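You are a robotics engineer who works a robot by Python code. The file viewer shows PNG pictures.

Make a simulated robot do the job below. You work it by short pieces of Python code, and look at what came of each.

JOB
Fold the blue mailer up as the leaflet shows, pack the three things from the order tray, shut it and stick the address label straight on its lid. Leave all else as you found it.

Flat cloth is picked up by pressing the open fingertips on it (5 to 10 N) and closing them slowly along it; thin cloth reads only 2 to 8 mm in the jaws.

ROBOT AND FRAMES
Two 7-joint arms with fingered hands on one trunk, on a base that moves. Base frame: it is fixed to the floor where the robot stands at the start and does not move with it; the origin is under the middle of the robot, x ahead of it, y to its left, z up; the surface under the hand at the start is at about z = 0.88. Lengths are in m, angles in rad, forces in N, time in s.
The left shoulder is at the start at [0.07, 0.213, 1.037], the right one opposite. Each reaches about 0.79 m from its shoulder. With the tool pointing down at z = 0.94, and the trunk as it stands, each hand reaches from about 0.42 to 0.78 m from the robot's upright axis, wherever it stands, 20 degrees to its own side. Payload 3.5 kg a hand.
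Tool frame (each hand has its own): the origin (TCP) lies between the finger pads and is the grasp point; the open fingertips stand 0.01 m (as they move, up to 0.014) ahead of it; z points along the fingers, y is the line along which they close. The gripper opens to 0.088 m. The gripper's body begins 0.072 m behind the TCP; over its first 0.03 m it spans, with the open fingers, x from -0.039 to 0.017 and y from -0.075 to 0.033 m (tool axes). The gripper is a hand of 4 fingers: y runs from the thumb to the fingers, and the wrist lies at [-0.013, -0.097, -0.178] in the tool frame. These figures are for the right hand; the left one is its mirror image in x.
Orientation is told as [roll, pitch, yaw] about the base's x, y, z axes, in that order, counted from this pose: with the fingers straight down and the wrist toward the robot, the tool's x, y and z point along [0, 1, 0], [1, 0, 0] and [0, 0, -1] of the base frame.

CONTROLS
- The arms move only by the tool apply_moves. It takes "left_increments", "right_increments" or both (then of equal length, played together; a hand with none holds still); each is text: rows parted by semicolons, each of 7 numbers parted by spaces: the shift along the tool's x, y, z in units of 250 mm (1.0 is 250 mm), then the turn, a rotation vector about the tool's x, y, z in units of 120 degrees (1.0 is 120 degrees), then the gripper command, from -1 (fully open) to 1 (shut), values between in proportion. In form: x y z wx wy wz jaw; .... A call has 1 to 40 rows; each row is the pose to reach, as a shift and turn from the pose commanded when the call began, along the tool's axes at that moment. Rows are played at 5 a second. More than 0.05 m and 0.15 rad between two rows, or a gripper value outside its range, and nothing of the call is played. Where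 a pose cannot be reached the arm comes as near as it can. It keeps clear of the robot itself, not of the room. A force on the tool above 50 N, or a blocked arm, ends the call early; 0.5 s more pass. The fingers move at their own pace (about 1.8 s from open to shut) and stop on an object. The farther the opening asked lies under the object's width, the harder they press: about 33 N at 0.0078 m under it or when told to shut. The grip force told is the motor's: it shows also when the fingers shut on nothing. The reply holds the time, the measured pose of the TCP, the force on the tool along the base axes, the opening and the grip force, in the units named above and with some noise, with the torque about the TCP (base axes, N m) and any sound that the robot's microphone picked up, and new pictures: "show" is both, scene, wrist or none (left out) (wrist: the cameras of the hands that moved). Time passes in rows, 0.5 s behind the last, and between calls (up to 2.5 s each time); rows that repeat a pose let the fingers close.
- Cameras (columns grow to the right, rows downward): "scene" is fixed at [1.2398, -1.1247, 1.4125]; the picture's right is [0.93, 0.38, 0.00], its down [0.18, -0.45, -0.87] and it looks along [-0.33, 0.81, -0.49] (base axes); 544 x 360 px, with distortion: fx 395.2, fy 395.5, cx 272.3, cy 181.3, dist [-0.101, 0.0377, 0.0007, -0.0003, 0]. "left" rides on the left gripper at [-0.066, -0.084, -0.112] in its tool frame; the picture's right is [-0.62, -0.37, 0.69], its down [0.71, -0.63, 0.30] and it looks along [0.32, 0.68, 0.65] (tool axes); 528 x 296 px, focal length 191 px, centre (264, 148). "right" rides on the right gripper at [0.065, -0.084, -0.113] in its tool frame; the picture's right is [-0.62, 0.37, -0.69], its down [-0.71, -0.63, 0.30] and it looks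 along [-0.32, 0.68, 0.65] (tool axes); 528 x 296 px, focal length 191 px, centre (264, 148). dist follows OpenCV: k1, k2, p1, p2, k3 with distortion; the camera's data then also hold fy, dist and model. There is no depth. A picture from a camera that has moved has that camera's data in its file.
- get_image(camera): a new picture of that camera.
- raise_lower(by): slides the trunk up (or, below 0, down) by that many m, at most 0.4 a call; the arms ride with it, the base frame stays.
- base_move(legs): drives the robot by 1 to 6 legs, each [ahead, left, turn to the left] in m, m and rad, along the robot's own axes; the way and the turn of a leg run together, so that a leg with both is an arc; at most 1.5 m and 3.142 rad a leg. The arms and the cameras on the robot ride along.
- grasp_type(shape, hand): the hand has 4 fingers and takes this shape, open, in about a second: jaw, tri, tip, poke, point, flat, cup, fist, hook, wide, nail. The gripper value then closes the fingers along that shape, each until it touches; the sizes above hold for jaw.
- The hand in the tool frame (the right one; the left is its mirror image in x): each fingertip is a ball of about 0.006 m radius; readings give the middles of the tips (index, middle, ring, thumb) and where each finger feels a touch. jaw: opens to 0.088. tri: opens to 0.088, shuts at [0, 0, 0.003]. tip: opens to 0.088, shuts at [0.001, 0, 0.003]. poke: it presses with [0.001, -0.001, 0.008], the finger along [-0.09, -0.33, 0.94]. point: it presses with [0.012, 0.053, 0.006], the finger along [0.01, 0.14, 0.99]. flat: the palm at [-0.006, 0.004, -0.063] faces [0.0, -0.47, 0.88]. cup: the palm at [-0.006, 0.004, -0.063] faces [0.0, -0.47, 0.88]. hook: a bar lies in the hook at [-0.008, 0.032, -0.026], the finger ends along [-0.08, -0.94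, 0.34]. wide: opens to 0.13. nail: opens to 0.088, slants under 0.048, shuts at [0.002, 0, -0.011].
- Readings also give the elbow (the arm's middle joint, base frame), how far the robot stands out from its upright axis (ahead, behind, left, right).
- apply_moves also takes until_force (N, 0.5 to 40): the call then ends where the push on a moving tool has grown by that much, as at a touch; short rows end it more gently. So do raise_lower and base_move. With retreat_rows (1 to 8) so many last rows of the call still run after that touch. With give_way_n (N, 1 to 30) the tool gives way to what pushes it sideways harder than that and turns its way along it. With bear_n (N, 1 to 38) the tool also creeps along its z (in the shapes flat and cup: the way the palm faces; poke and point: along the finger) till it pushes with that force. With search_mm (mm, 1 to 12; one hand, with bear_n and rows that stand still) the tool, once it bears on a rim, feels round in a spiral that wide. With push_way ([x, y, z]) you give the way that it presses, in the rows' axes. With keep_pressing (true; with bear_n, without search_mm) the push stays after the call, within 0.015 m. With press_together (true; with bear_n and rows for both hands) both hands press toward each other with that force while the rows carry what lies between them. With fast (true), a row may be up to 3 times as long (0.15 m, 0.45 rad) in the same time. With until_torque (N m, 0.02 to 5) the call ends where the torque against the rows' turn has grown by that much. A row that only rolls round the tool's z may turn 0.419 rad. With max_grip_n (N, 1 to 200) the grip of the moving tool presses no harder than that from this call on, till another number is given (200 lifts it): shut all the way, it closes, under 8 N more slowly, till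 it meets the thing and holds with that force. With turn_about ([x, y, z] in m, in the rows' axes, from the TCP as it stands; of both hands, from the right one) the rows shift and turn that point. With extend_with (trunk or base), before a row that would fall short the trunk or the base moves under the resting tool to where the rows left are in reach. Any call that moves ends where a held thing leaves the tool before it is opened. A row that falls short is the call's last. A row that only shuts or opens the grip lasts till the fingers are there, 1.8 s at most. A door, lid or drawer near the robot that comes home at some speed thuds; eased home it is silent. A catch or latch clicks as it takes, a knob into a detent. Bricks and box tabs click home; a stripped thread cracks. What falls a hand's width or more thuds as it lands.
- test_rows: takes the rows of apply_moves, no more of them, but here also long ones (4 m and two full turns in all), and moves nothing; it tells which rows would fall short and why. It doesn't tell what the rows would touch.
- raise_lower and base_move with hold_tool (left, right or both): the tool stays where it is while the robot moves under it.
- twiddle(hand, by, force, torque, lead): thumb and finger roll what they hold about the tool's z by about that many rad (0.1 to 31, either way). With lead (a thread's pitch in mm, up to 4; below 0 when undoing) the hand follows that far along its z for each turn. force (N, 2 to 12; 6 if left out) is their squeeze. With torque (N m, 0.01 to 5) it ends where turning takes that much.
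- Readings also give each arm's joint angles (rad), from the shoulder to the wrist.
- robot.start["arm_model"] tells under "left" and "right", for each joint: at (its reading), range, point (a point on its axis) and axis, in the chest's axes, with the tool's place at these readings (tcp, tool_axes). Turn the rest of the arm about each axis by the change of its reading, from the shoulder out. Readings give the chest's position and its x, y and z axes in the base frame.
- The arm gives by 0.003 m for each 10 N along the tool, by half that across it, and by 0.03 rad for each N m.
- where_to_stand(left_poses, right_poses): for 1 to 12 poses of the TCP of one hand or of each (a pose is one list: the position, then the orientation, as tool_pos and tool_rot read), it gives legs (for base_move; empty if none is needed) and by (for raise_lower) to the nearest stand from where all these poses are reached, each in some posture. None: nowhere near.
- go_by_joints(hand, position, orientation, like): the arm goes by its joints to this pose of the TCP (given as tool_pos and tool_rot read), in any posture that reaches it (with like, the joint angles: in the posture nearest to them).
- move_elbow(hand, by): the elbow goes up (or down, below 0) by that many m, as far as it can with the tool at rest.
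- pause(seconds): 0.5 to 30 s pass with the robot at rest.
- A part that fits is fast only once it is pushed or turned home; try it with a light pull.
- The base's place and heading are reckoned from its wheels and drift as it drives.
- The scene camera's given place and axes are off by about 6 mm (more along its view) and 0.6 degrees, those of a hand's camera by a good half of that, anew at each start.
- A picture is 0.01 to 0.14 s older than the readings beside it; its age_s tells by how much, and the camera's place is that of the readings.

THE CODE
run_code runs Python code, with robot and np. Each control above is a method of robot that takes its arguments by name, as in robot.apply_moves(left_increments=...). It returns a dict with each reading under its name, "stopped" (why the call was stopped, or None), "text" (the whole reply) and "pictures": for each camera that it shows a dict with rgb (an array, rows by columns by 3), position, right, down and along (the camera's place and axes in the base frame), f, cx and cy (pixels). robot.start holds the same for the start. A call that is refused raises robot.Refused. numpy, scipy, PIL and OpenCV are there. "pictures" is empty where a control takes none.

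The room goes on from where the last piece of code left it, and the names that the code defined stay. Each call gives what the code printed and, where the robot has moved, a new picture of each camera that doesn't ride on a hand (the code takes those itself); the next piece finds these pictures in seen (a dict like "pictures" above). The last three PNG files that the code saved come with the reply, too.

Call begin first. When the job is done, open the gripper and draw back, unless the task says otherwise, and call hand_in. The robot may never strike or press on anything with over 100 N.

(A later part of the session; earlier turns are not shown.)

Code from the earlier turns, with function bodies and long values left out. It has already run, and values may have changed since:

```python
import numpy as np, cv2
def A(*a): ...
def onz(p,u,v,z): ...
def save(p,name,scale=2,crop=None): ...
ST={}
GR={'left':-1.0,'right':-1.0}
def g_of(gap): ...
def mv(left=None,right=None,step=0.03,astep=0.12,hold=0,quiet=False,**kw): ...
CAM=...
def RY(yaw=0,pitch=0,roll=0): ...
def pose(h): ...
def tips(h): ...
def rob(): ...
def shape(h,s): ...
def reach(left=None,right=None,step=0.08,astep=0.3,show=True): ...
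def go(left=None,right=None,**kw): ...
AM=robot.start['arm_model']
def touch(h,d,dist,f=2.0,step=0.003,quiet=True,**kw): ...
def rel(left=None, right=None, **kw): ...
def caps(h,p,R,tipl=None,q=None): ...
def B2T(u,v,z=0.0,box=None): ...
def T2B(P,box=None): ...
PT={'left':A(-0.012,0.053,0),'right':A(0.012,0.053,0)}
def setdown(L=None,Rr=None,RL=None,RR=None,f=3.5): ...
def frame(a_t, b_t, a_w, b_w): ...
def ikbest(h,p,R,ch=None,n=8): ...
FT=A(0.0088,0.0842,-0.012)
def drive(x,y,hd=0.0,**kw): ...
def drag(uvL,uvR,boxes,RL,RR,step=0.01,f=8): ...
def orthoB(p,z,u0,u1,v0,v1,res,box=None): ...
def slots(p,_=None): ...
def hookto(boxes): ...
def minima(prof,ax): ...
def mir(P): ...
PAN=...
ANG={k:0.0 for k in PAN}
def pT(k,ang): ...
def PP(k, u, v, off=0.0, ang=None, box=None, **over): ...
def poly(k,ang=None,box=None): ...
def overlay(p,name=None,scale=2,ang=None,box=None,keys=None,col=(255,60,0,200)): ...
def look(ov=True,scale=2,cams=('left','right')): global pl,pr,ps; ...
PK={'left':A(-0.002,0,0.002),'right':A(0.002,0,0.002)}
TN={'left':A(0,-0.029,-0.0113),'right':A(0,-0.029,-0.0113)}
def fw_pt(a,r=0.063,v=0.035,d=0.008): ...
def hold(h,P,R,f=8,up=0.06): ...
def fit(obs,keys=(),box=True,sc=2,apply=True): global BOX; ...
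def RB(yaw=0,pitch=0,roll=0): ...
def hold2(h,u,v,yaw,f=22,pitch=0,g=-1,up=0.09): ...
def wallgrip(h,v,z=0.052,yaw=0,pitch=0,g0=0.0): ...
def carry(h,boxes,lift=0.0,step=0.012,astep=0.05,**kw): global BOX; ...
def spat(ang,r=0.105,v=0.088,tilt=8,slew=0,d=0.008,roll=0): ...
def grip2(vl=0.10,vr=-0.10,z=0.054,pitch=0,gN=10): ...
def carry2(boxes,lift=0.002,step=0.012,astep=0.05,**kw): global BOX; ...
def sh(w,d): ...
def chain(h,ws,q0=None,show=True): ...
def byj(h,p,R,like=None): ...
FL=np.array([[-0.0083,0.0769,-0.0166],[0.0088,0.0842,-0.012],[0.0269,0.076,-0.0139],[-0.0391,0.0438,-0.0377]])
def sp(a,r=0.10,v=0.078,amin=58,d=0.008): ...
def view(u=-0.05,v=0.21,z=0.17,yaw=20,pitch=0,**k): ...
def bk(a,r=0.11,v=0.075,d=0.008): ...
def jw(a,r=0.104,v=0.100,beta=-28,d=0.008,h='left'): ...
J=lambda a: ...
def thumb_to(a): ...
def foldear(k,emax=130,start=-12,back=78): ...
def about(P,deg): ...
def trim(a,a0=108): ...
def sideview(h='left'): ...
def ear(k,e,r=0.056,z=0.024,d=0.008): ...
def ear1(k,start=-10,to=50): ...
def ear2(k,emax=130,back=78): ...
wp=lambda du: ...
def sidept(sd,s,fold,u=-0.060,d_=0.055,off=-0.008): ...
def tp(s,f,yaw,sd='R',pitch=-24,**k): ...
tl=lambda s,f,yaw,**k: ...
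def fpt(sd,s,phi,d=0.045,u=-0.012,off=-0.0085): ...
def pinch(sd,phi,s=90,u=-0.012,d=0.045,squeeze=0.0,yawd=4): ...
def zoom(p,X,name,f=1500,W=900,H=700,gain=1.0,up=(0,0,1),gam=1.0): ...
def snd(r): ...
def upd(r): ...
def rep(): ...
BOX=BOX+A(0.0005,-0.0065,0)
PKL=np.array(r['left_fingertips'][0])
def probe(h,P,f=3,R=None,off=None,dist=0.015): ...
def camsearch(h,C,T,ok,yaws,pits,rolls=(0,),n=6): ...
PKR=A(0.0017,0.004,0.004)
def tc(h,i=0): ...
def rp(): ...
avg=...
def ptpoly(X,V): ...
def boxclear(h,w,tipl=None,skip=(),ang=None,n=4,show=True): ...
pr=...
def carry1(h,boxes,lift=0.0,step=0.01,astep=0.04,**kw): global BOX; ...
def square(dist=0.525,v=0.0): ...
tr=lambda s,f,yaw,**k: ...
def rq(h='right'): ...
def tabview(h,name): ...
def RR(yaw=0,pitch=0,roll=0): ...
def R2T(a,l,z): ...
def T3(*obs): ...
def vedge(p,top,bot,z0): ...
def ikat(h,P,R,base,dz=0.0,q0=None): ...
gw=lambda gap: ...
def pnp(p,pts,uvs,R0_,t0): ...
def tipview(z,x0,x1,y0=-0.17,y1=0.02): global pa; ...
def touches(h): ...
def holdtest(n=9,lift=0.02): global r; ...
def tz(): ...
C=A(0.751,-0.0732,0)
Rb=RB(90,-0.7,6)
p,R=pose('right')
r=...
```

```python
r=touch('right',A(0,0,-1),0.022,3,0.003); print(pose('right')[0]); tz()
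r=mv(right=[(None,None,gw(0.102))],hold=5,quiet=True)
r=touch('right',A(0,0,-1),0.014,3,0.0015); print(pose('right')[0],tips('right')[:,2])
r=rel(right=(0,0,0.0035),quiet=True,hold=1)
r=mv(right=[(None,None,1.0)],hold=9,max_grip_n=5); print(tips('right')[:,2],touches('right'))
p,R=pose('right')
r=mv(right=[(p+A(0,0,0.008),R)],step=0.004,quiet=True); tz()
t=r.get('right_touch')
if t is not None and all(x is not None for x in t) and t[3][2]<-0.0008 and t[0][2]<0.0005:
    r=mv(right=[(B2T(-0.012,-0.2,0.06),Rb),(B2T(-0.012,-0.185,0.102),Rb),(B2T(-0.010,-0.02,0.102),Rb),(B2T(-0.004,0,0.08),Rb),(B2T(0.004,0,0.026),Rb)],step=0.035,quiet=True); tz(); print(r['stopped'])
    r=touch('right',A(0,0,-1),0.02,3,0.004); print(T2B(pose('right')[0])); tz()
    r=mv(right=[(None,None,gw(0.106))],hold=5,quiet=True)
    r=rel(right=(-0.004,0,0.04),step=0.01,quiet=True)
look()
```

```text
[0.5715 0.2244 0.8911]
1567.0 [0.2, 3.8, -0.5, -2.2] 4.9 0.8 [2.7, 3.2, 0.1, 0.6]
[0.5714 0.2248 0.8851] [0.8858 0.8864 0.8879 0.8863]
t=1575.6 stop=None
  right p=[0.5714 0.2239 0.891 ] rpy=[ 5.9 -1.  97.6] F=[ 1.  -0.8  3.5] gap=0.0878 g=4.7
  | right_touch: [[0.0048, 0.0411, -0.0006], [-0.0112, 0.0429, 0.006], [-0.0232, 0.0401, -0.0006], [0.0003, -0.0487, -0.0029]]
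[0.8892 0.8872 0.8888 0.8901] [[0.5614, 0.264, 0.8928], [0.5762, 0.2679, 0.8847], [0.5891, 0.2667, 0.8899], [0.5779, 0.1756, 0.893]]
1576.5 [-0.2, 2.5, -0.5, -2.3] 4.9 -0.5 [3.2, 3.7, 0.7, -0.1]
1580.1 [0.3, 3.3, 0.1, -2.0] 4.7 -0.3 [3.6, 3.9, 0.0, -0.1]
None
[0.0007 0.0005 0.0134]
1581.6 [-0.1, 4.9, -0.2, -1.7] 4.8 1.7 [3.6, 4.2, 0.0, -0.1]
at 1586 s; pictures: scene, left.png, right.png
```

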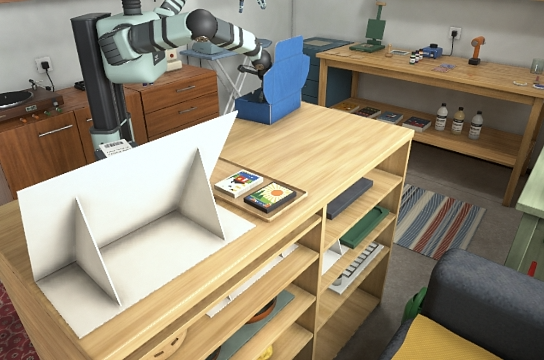

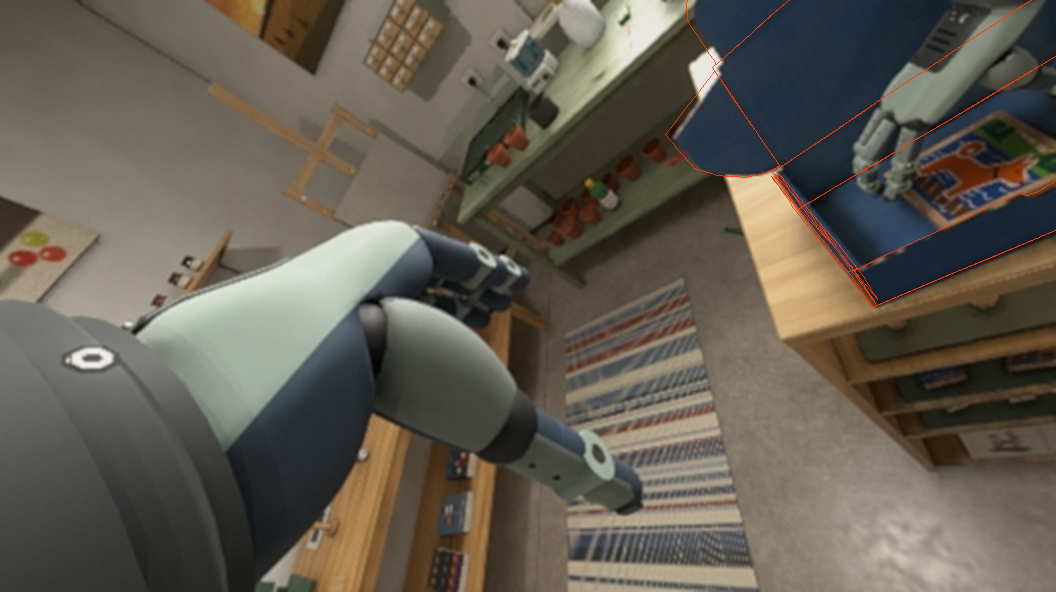

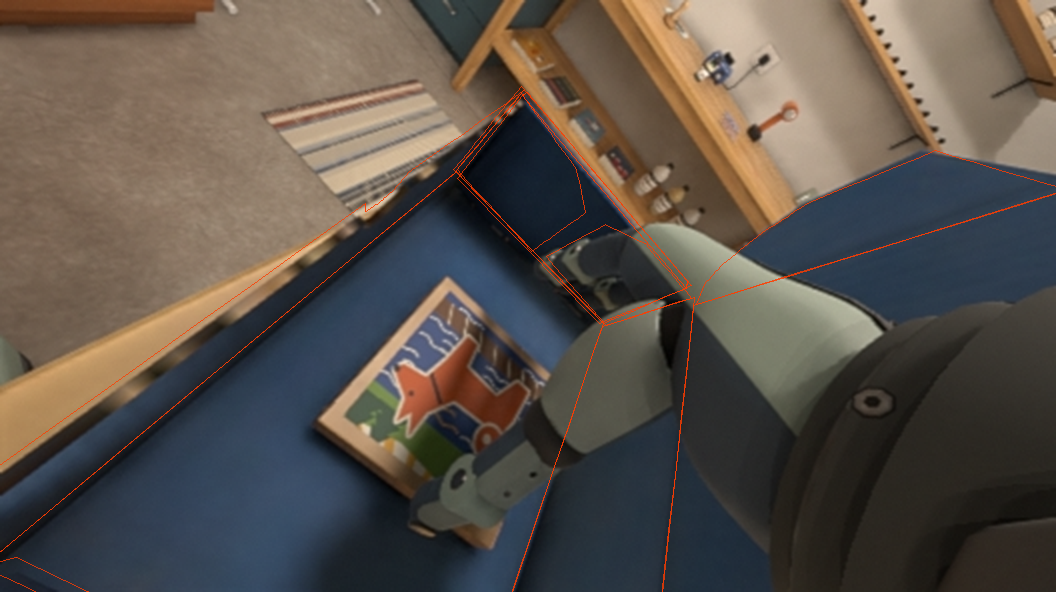

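```python
print([T2B(onz(pr,c/2-.5,r_/2-.5,0.8965)).round(4) for c,r_ in((448,277),(316,421),(492,541))])
go(right=[(B2T(-0.012,0,0.11),Rb),(B2T(-0.02,-0.2,0.12),Rb),(A(0.72,0.08,1.0),RY(45,0))],quiet=True)
shape('right','jaw')
R=RY(-1.5,-0.7,6)
go(right=[(A(0.862,-0.072,0.96),R),(A(0.862,-0.072,0.925),R)],quiet=True,hold=2)
tipview(0.896,0.78,0.96)
print('yaw0 place',reach(right=[(A(0.862,-0.072,0.96),R),(B2T(-0.02,-0.2,0.12),RB(0,0,6)),(B2T(-0.0,0,0.12),RB(0,0,6)),(B2T(0.008,0,0.03),RB(0,0,6))]))
```

```text
[array([-0.0362,  0.0372,  0.0155]), array([-0.0388, -0.0512,  0.0155]), array([ 0.0479, -0.0499,  0.0155])]
[[ 0.9092 -0.0678  0.9226]
 [ 0.9109 -0.082   0.921 ]
 [ 0.9104 -0.0957  0.9228]
 [ 0.8114 -0.0697  0.9222]]
yaw0 place True
at 1594 s; pictures: scene, a.png, b.png
```

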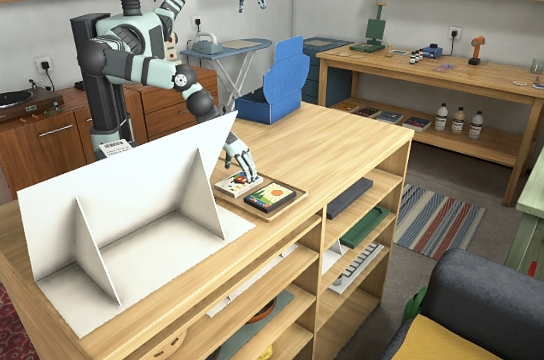

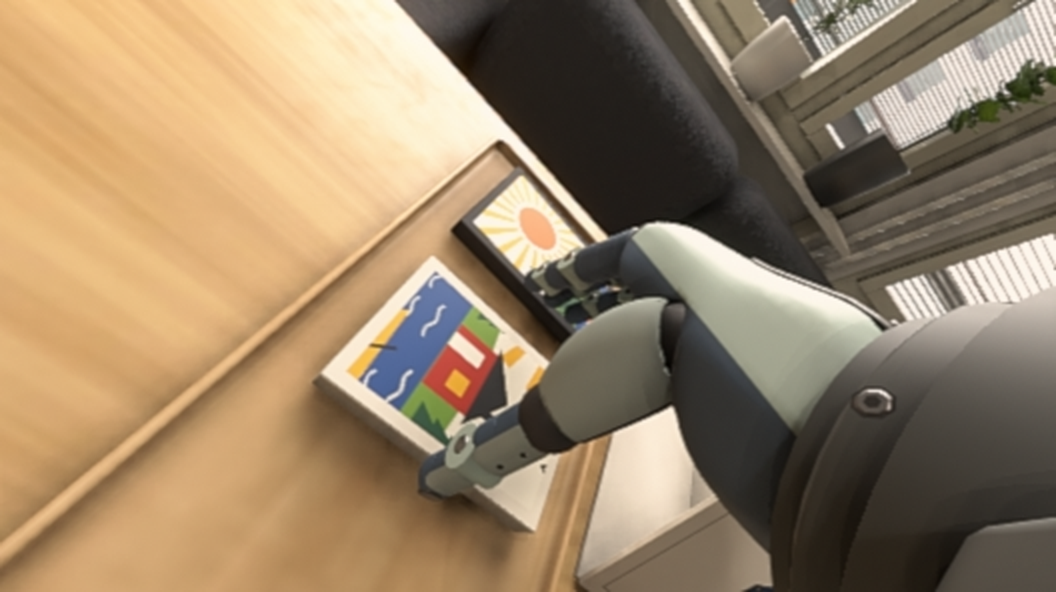

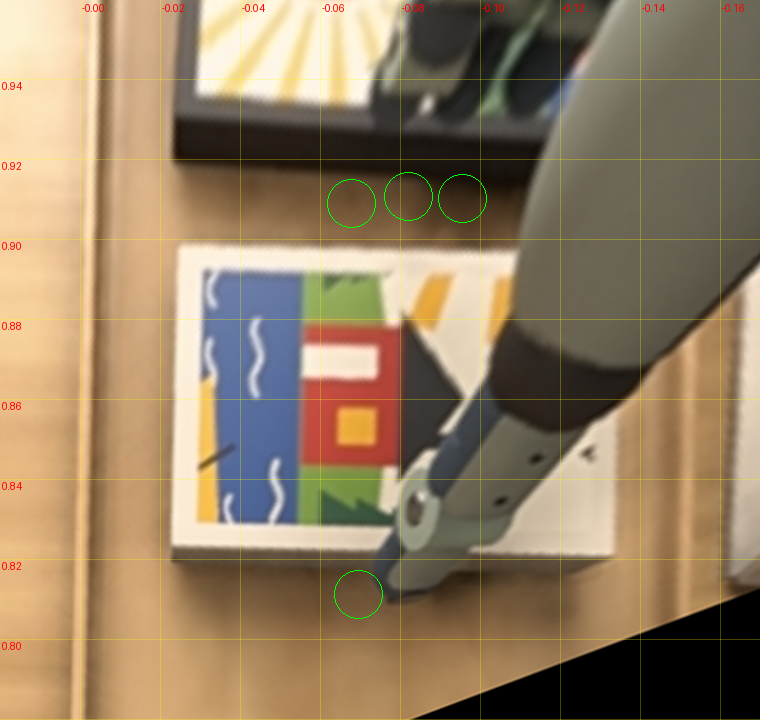

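```python
def grab(gN=6,back=0.003,dist=0.045):
    global r
    r=touch('right',A(0,0,-1),dist,3,0.002); print(pose('right')[0],tips('right')[:,2])
    r=rel(right=(0,0,back),quiet=True,hold=1)
    r=mv(right=[(None,None,1.0)],hold=9,max_grip_n=gN); print(tips('right')[:,2],touches('right'))
rel(right=(-0.001,-0.001,0),quiet=True)
grab()
ok=holdtest(6,0.022); print(ok)
save(avg('right',1),'a.png')
```

```text
[ 0.8627 -0.0751  0.8937] [0.8923 0.8901 0.8926 0.8913]
t=1601.7 stop=None
  right p=[ 0.8612 -0.0735  0.8956] rpy=[ 6.1 -1.  -1.6] F=[ 0.  -0.4 -0.3] gap=0.0768 g=6.1
  | right_touch: [[0.005, 0.036, -0.0014], [-0.009, 0.0362, 0.0035], [-0.0231, 0.0353, 0.0003], [0.0018, -0.0382, -0.0035]]
[0.8919 0.8926 0.8931 0.8917] [[0.8972, -0.0697, 0.8981], [0.8972, -0.0831, 0.8918], [0.8958, -0.0974, 0.8934], [0.823, -0.0711, 0.8986]]
1602.9 [-0.7, 2.7, 0.4, -2.2] 6.0 -0.3 [5.0, 2.7, 0.7, 3.2]
1603.7 [-0.7, 3.6, 0.6, -1.7] 5.5 -0.92 [5.0, 2.7, 0.7, 3.2]
1604.5 [-0.5, 3.5, 0.7, -1.9] 6.0 -0.92 [5.0, 2.7, 0.7, 3.2]
1605.3 [-1.0, 2.3, 0.8, -2.8] 5.7 -0.88 [3.7, 2.7, 0.7, 3.2]
1606.1 [-1.1, 3.0, 0.5, -2.0] 6.1 -0.87 [3.7, 2.7, 0.7, 3.2]
1606.9 [-1.7, 3.2, 0.4, -1.6] 5.7 -0.97 [3.7, 2.7, 0.7, 3.2]
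1607.7 [-0.8, 2.8, -0.3, -1.4] 6.4 -0.67 [3.7, 2.7, 0.7, 3.2]
True
at 1608 s; pictures: scene, a.png
```

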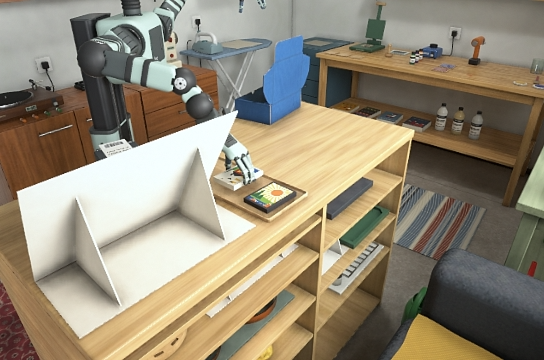

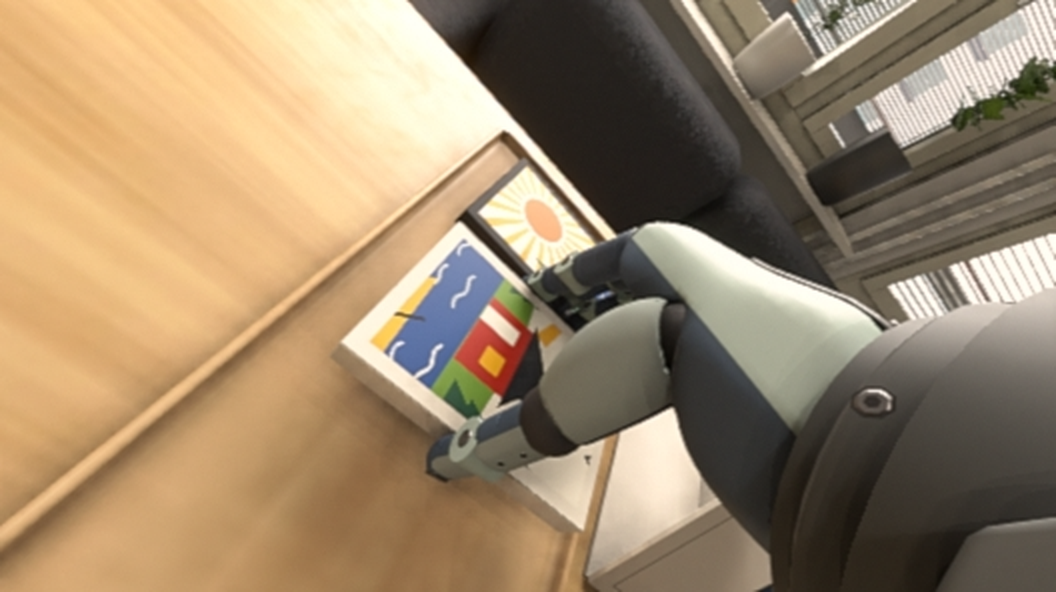

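```python
Rb=RB(0,-0.7,6)
boxclear('right',(B2T(0.008,0.001,0.028),Rb),skip=('floor',)); boxclear('right',(B2T(-0.004,-0.1,0.105),Rb),skip=('floor',))
def deliver(zf,u=0.008,v=0.001,gap=0.086):
    global r
    p,R=pose('right')
    r=go(right=[(A(min(p[0],0.86),p[1]+0.01,0.922),R),(A(0.76,0.08,0.922),RY(3,-0.7,6)),(B2T(-0.004,-0.20,0.03),Rb)],step=0.028,quiet=True); tz()
    t=r.get('right_touch')
    if r['stopped'] or t is None or t[3] is None or t[3][2]>0.0012 or sum(x is not None for x in t)<4: print('grip doubtful',r['stopped']); return False
    r=go(right=[(B2T(-0.004,-0.195,0.07),Rb),(B2T(-0.004,-0.18,0.104),Rb),(B2T(-0.002,-0.02,0.104),Rb),(B2T(0.003,v,0.08),Rb),(B2T(u,v,zf+0.012),Rb)],step=0.03,quiet=True); tz(); print(r['stopped'])
    r=touch('right',A(0,0,-1),0.022,3,0.003); print(T2B(pose('right')[0])); tz()
    r=mv(right=[(None,None,g_of(gap))],hold=5,quiet=True)
    r=rel(right=(-0.002,0,0.035),step=0.008,quiet=True); return True
deliver(0.027)
look()
```

```text
right ik 0.000 [(0.022, 'f0b', 'B'), (0.023, 'f0a', 'B'), (0.024, 'f1a', 'B'), (0.024, 'f1b', 'B')]
right ik 0.000 [(0.021, 'f1b', 'iR'), (0.021, 'f1b', 'rR'), (0.022, 'f1b', 'sR'), (0.022, 'f2b', 'rR')]
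1611.7 [-1.2, 3.1, -0.1, -1.7] 5.6 -0.1 [3.1, 2.2, -0.3, 2.9]
1615.7 [-0.3, 2.9, 0.3, -0.8] 6.7 0.0 [3.5, 2.8, 0.0, 2.4]
None
[ 0.007  -0.0024  0.0256]
1617.6 [-2.9, 3.0, -0.5, -2.4] 6.7 -1.2 [4.5, 2.8, -0.4, 1.9]
at 1625 s; pictures: scene, left.png, right.png
```

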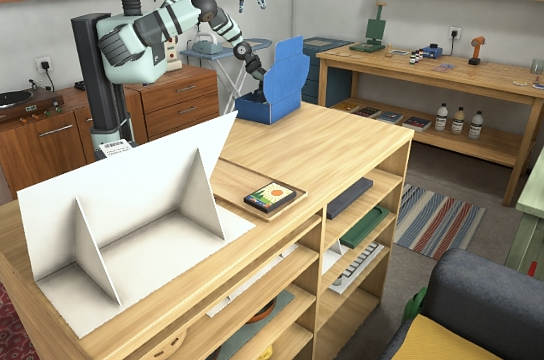

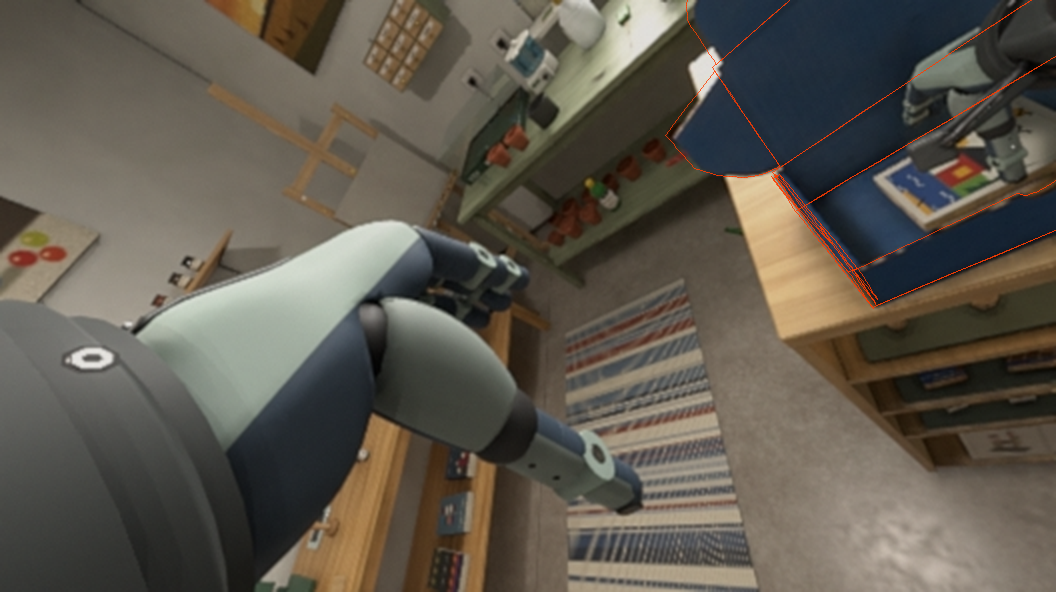

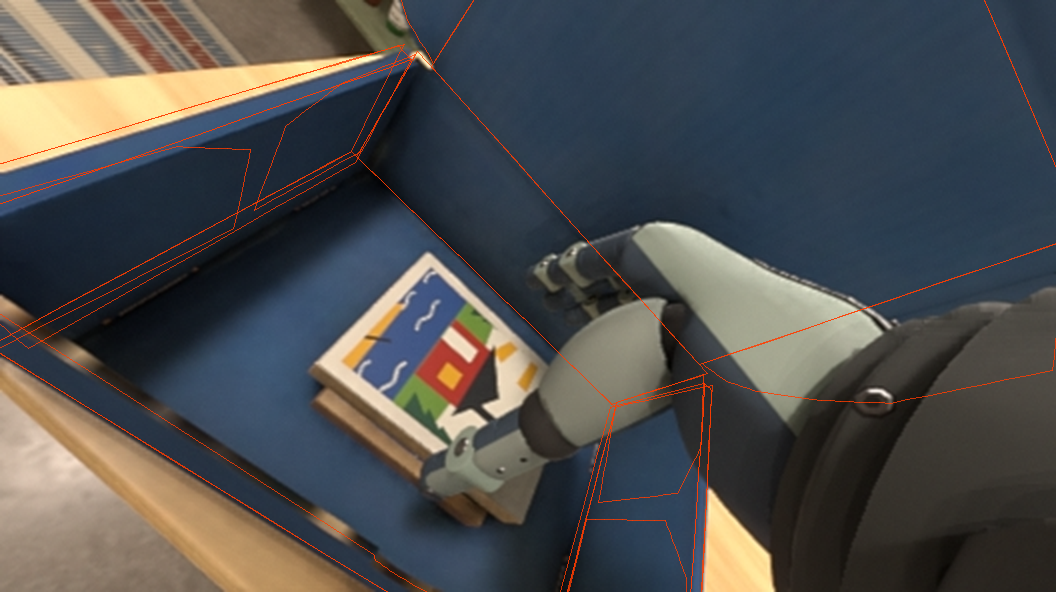

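```python
go(right=[(B2T(-0.004,0,0.11),Rb),(B2T(-0.004,-0.2,0.11),Rb),(A(0.80,0.04,0.98),RY(0,0,3))],quiet=True)
R=RY(-3,-0.7,6)
go(right=[(A(0.965,-0.07,0.955),R,-1),(A(0.965,-0.07,0.925),R)],quiet=True,hold=2)
tipview(0.897,0.88,1.06)
```

```text
[[ 1.0107 -0.0671  0.9206]
 [ 1.0128 -0.0814  0.9195]
 [ 1.0112 -0.0952  0.9212]
 [ 0.9127 -0.0672  0.9215]]
at 1632 s; pictures: scene, a.png, b.png
```

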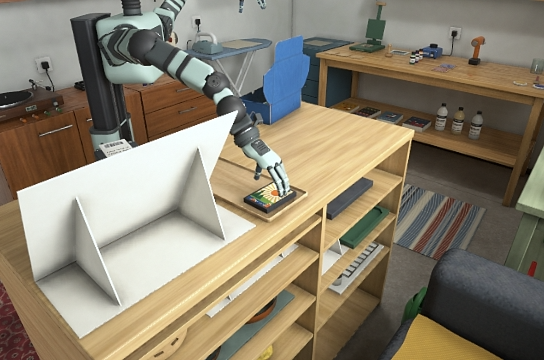

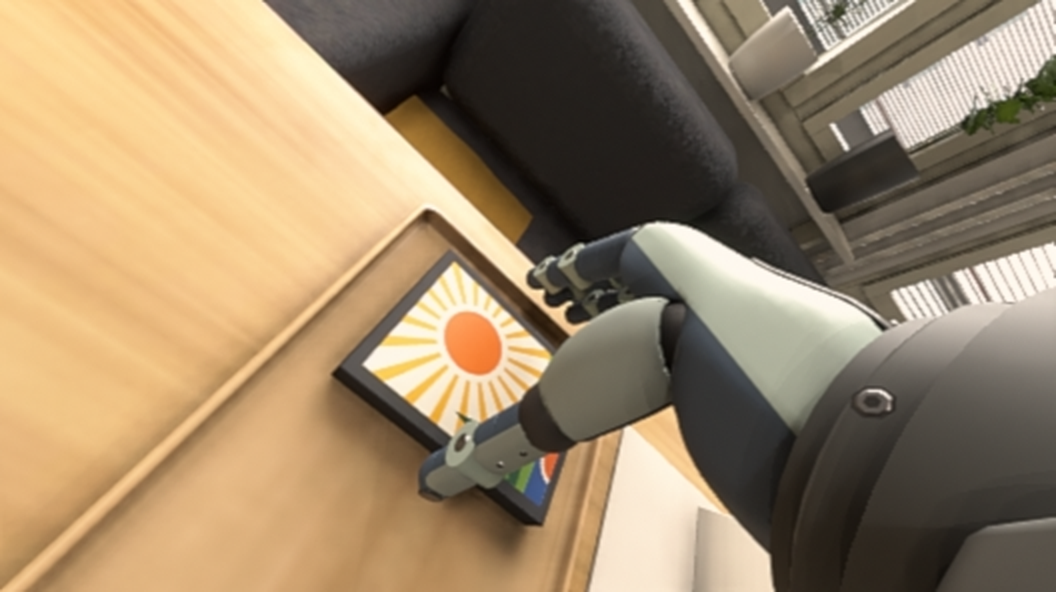

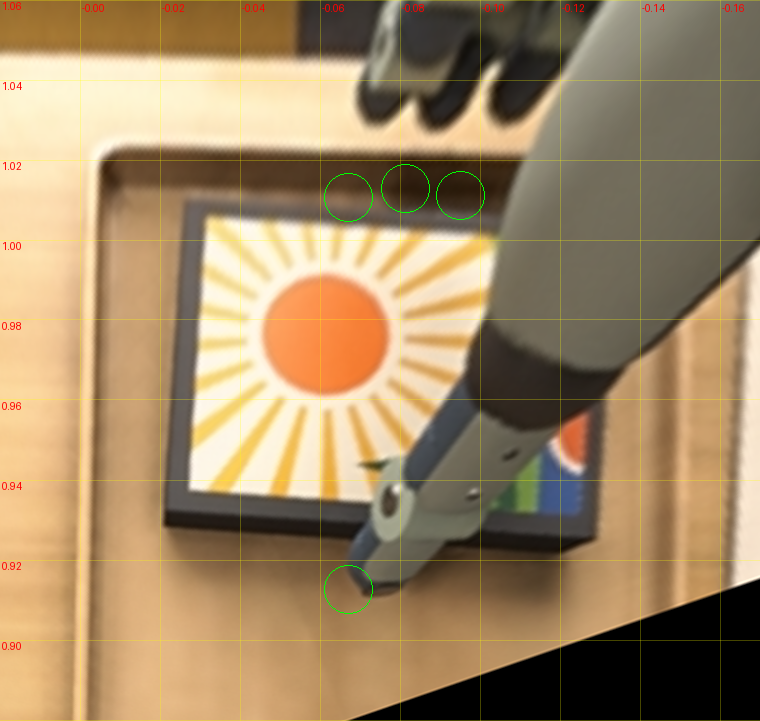

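```python
p,R=pose('right')
go(right=[(p+A(0.0045,-0.002,-0.012),RY(-3.6,-0.7,6))],quiet=True,hold=2); print(tips('right').round(4))
grab(dist=0.032)
if pose('right')[0][2]<0.899:
    ok=holdtest(4,0.024); print(ok)
save(avg('right',1),'a.png')
```

```text
[[ 1.0154 -0.0704  0.9088]
 [ 1.0175 -0.0847  0.9077]
 [ 1.0159 -0.0986  0.9094]
 [ 0.9174 -0.0706  0.9097]]
[ 0.9697 -0.0715  0.8942] [0.8923 0.8902 0.893  0.8924]
t=1638.9 stop=None
  right p=[ 0.97   -0.0732  0.8982] rpy=[ 5.9 -0.7 -3.3] F=[0.2 0.2 1.6] gap=0.0773 g=6.1
  | right_touch: [[0.0046, 0.0403, 0.0002], [-0.0093, 0.0387, 0.0028], [-0.0227, 0.0389, -0.0002], [0.0003, -0.0398, -0.0004]]
[0.895  0.895  0.8962 0.8948] [[1.0105, -0.0709, 0.899], [1.0082, -0.0844, 0.895], [1.0076, -0.098, 0.8966], [0.9303, -0.0707, 0.8981]]
1640.1 [-0.3, 2.8, 0.0, -0.3] 5.7 -1.2 [4.3, 2.9, 0.2, 2.8]
1640.9 [-0.1, 4.3, 0.3, -0.9] 6.5 -0.92 [4.3, 4.8, -0.9, 2.0]
1641.7 [-0.4, 3.9, 0.3, 0.0] 5.7 -0.61 [4.3, 4.8, -0.9, 2.0]
1642.5 [-0.1, 4.3, -0.6, -0.2] 5.8 -0.9 [4.3, 4.8, 0.5, 3.1]
1643.3 [-0.3, 3.6, 0.1, -1.2] 6.1 -1.12 [4.3, 4.8, 0.5, 3.1]
True
at 1643 s; pictures: scene, a.png
```

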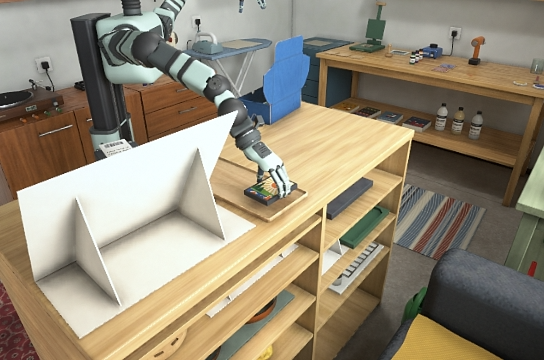

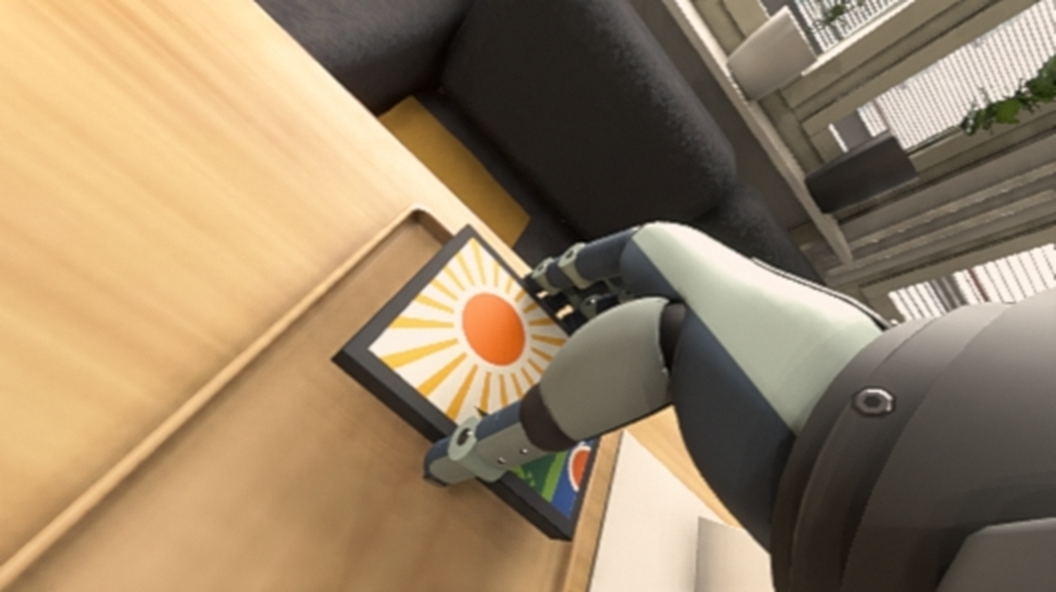

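```python
import inspect
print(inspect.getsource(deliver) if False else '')
Rb=RB(0,-0.7,6)
ok=deliver(0.044)
print(ok)
look()
```

```text
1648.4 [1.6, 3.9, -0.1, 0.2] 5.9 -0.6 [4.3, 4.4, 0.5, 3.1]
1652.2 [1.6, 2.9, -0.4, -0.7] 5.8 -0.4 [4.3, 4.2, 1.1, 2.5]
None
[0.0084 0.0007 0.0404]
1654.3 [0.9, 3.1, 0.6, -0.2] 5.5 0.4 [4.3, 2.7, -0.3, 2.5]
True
at 1658 s; pictures: scene, left.png, right.png
```

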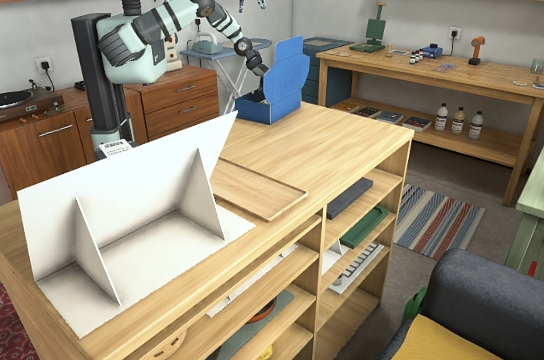

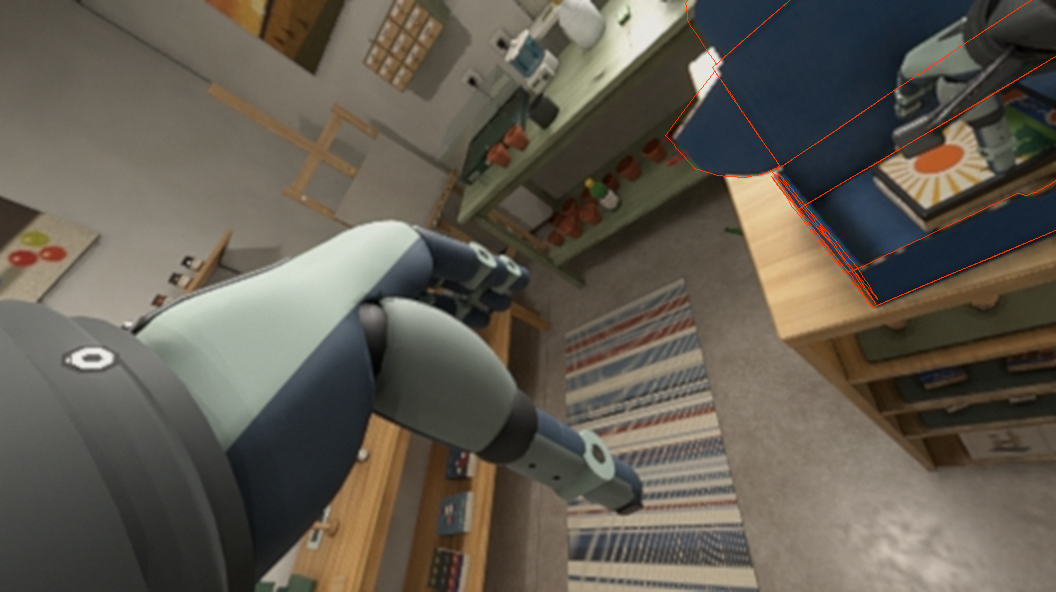

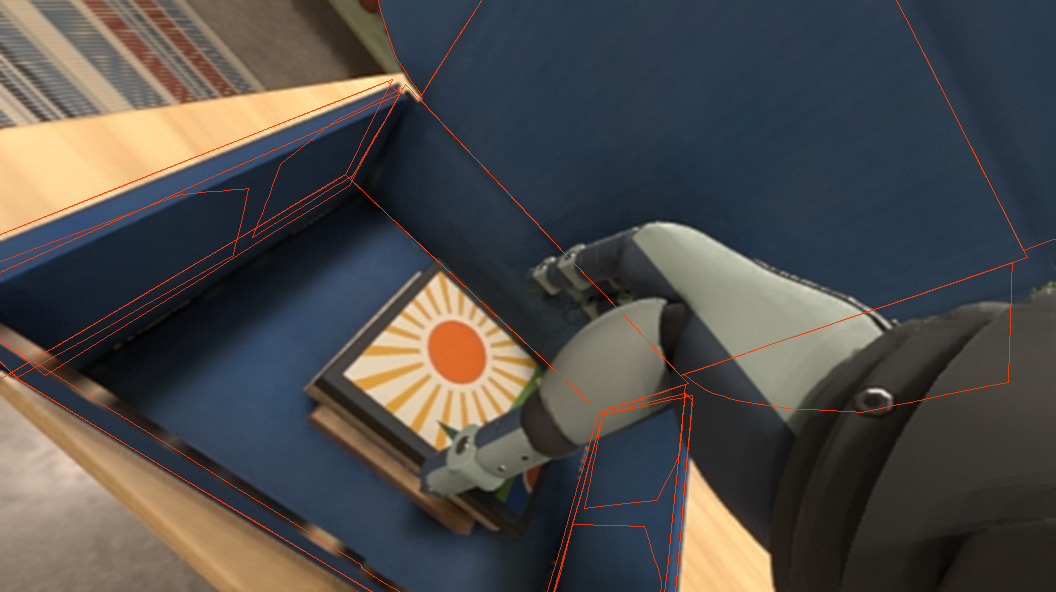

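```python
import inspect
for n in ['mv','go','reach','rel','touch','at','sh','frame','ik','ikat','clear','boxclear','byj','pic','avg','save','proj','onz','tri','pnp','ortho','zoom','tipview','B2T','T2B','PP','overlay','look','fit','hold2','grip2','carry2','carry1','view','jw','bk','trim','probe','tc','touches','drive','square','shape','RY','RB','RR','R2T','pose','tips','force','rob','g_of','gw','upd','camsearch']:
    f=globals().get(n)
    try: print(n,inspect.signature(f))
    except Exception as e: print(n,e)
print(pose('left')); print(pose('right')); print(rob()); print(BOX,ANG)
print(PT,PK,PKR,PKL,TN,FT,FL)
print(ST.keys())
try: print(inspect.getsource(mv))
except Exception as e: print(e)
```

```text
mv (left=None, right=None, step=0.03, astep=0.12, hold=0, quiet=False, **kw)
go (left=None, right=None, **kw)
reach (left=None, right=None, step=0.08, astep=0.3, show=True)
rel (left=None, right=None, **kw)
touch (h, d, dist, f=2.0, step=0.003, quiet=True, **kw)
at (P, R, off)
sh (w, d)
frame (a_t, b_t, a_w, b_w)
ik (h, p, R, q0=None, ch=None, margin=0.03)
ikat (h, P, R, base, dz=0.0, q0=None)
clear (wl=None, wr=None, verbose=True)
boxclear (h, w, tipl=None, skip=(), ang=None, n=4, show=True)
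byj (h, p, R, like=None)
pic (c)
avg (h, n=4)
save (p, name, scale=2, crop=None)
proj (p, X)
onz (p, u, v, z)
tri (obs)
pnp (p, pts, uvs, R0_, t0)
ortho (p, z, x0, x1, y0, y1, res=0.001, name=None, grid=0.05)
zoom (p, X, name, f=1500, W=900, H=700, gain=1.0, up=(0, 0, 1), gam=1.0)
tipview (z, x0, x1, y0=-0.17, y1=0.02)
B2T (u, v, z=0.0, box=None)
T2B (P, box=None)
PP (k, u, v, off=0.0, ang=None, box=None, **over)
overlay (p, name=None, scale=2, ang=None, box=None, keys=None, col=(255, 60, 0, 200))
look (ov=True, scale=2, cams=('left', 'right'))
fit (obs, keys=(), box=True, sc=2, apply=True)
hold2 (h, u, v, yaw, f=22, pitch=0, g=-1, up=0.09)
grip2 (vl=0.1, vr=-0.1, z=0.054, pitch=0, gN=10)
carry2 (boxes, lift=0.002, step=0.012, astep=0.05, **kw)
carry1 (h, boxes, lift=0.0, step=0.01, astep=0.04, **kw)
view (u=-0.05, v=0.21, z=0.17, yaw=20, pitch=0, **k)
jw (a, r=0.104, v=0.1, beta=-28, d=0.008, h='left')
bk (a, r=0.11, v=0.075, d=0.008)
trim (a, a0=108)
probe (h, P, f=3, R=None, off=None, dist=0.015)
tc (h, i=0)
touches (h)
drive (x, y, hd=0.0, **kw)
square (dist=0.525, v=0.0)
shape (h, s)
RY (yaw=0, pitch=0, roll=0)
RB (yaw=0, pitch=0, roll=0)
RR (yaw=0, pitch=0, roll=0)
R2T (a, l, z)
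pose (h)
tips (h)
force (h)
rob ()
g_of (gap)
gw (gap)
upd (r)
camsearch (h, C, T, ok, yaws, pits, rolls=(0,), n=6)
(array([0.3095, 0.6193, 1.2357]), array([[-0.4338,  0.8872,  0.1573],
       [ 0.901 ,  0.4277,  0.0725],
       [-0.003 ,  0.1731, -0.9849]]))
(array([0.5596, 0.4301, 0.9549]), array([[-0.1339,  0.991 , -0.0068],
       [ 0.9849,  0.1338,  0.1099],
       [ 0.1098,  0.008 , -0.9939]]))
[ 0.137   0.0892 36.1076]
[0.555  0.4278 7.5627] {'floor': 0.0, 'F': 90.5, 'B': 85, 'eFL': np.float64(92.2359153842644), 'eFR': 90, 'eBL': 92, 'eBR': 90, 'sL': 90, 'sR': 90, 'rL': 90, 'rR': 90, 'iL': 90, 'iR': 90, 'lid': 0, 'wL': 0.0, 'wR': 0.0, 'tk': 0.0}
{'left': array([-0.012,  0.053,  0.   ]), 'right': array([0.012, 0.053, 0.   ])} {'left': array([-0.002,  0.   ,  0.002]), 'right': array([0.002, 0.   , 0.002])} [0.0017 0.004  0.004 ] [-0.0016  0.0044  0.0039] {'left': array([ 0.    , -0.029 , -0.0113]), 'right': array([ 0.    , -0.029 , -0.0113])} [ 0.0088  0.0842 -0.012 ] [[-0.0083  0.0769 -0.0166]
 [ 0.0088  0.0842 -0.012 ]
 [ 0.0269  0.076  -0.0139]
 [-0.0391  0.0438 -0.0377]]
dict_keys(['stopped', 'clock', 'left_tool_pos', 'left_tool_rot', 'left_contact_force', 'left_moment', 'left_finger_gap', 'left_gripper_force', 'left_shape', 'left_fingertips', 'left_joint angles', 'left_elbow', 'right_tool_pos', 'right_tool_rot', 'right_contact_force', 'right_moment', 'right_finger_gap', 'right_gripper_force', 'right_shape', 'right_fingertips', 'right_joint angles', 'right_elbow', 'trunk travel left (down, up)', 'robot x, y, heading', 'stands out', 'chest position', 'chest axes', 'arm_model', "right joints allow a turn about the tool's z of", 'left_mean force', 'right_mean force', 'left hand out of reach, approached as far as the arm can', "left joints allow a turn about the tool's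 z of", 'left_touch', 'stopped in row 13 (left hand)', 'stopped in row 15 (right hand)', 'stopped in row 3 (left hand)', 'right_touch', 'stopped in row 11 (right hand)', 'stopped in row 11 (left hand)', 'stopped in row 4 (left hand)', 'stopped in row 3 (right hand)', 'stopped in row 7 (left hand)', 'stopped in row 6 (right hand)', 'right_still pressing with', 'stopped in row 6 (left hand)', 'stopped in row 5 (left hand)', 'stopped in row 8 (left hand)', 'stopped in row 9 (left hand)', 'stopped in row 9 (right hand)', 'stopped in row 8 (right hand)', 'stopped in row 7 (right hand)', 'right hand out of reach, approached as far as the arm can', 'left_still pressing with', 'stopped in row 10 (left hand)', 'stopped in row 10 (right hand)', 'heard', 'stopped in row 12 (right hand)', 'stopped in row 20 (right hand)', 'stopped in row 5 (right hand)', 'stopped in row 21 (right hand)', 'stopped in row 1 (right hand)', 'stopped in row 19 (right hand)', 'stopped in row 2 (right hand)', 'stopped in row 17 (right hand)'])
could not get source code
at 1658 s; pictures: none, as the robot has not moved
```

```python
import types,dis
for k in ['B','lid','wL','wR','tk','F','sL','rL','iL']:
    print(k,PAN[k])
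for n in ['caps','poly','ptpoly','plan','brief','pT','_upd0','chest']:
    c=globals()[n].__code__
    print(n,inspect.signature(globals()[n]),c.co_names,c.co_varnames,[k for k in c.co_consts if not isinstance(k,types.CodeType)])
print(CAM); print(GR)
print(AM['left']['range'] if 'range' in AM['left'] else AM['left'])
print(AM['right']['range'] if 'range' in AM['right'] else '')
print(ST['trunk travel left (down, up)'],ST['chest position'],ST['left_joint angles'],ST['right_joint angles'])
dis.dis(caps)
```

```text
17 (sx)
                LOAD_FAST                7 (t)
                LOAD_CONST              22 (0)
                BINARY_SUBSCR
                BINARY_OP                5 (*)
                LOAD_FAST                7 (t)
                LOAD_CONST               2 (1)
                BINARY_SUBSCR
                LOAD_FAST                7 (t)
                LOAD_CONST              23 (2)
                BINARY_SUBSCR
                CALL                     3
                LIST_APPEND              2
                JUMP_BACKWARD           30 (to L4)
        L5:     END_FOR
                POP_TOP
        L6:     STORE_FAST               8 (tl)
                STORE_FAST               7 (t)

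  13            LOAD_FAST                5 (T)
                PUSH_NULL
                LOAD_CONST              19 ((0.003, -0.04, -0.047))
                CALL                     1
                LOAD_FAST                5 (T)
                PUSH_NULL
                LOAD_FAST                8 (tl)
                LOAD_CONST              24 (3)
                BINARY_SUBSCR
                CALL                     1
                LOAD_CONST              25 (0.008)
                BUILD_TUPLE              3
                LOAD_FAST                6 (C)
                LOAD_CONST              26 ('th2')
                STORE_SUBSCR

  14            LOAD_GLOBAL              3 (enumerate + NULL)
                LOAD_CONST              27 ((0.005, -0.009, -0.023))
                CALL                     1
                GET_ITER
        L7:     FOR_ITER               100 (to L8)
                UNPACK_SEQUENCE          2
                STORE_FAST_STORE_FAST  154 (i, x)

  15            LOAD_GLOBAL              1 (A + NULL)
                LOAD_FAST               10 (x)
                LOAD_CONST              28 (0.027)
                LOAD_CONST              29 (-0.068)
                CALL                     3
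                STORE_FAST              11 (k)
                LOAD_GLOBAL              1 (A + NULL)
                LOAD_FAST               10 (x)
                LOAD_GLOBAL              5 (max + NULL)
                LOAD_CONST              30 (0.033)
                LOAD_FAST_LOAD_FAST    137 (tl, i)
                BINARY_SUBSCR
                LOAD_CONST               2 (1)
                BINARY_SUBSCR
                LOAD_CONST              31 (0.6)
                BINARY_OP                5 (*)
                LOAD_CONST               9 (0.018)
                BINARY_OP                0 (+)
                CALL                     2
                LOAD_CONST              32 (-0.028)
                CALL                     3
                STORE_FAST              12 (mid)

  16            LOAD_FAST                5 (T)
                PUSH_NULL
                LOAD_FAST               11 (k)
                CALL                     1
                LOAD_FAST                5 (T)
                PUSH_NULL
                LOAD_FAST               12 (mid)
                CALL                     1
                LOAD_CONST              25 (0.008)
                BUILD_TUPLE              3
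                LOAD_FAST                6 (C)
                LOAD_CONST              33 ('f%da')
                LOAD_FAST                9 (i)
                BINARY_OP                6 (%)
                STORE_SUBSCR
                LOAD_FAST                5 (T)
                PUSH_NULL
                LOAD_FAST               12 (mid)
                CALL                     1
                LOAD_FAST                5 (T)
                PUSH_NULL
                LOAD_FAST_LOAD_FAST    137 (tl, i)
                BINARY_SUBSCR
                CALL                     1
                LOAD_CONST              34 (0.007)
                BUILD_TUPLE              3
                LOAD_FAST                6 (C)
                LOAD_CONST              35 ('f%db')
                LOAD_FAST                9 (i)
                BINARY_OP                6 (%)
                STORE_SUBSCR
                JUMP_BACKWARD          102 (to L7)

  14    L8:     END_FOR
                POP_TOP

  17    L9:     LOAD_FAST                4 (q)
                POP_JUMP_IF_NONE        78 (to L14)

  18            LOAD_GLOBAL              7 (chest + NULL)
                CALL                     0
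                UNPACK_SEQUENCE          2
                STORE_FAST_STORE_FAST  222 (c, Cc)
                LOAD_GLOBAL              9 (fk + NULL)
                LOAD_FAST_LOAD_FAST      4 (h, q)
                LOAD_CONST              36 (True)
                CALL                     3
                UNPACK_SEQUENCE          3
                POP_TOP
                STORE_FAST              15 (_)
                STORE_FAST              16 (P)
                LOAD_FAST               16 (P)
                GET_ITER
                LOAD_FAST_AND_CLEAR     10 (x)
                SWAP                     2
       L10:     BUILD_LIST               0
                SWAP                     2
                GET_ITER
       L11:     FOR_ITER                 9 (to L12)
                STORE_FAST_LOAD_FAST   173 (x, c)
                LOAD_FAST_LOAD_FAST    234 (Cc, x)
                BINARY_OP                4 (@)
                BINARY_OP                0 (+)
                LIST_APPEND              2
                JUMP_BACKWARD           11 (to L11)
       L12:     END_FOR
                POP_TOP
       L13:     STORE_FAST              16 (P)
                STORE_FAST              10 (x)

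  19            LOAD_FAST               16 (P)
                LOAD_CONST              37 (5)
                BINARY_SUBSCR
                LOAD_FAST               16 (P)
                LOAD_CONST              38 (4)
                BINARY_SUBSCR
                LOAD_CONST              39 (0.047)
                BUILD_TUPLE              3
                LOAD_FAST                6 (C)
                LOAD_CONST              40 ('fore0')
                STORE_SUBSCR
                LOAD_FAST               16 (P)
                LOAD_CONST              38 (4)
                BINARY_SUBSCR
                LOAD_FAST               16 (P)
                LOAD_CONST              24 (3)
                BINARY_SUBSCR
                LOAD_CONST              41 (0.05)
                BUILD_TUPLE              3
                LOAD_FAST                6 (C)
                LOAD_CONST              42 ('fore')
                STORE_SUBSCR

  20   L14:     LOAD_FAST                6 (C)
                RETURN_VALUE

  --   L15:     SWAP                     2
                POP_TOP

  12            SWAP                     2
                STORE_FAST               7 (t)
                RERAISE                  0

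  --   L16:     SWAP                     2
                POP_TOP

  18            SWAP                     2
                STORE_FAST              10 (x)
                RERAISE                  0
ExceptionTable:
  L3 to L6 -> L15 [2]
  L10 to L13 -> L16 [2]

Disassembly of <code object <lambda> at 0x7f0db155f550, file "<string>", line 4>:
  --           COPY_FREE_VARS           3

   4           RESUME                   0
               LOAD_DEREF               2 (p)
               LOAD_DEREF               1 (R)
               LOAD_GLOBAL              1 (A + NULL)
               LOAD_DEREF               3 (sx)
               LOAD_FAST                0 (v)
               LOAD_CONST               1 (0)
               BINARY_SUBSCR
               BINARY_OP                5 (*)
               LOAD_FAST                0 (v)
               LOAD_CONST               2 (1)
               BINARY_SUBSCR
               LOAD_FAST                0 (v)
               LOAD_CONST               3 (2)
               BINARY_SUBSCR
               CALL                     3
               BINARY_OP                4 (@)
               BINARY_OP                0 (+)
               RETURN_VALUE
at 1658 s; pictures: none, as the robot has not moved
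```

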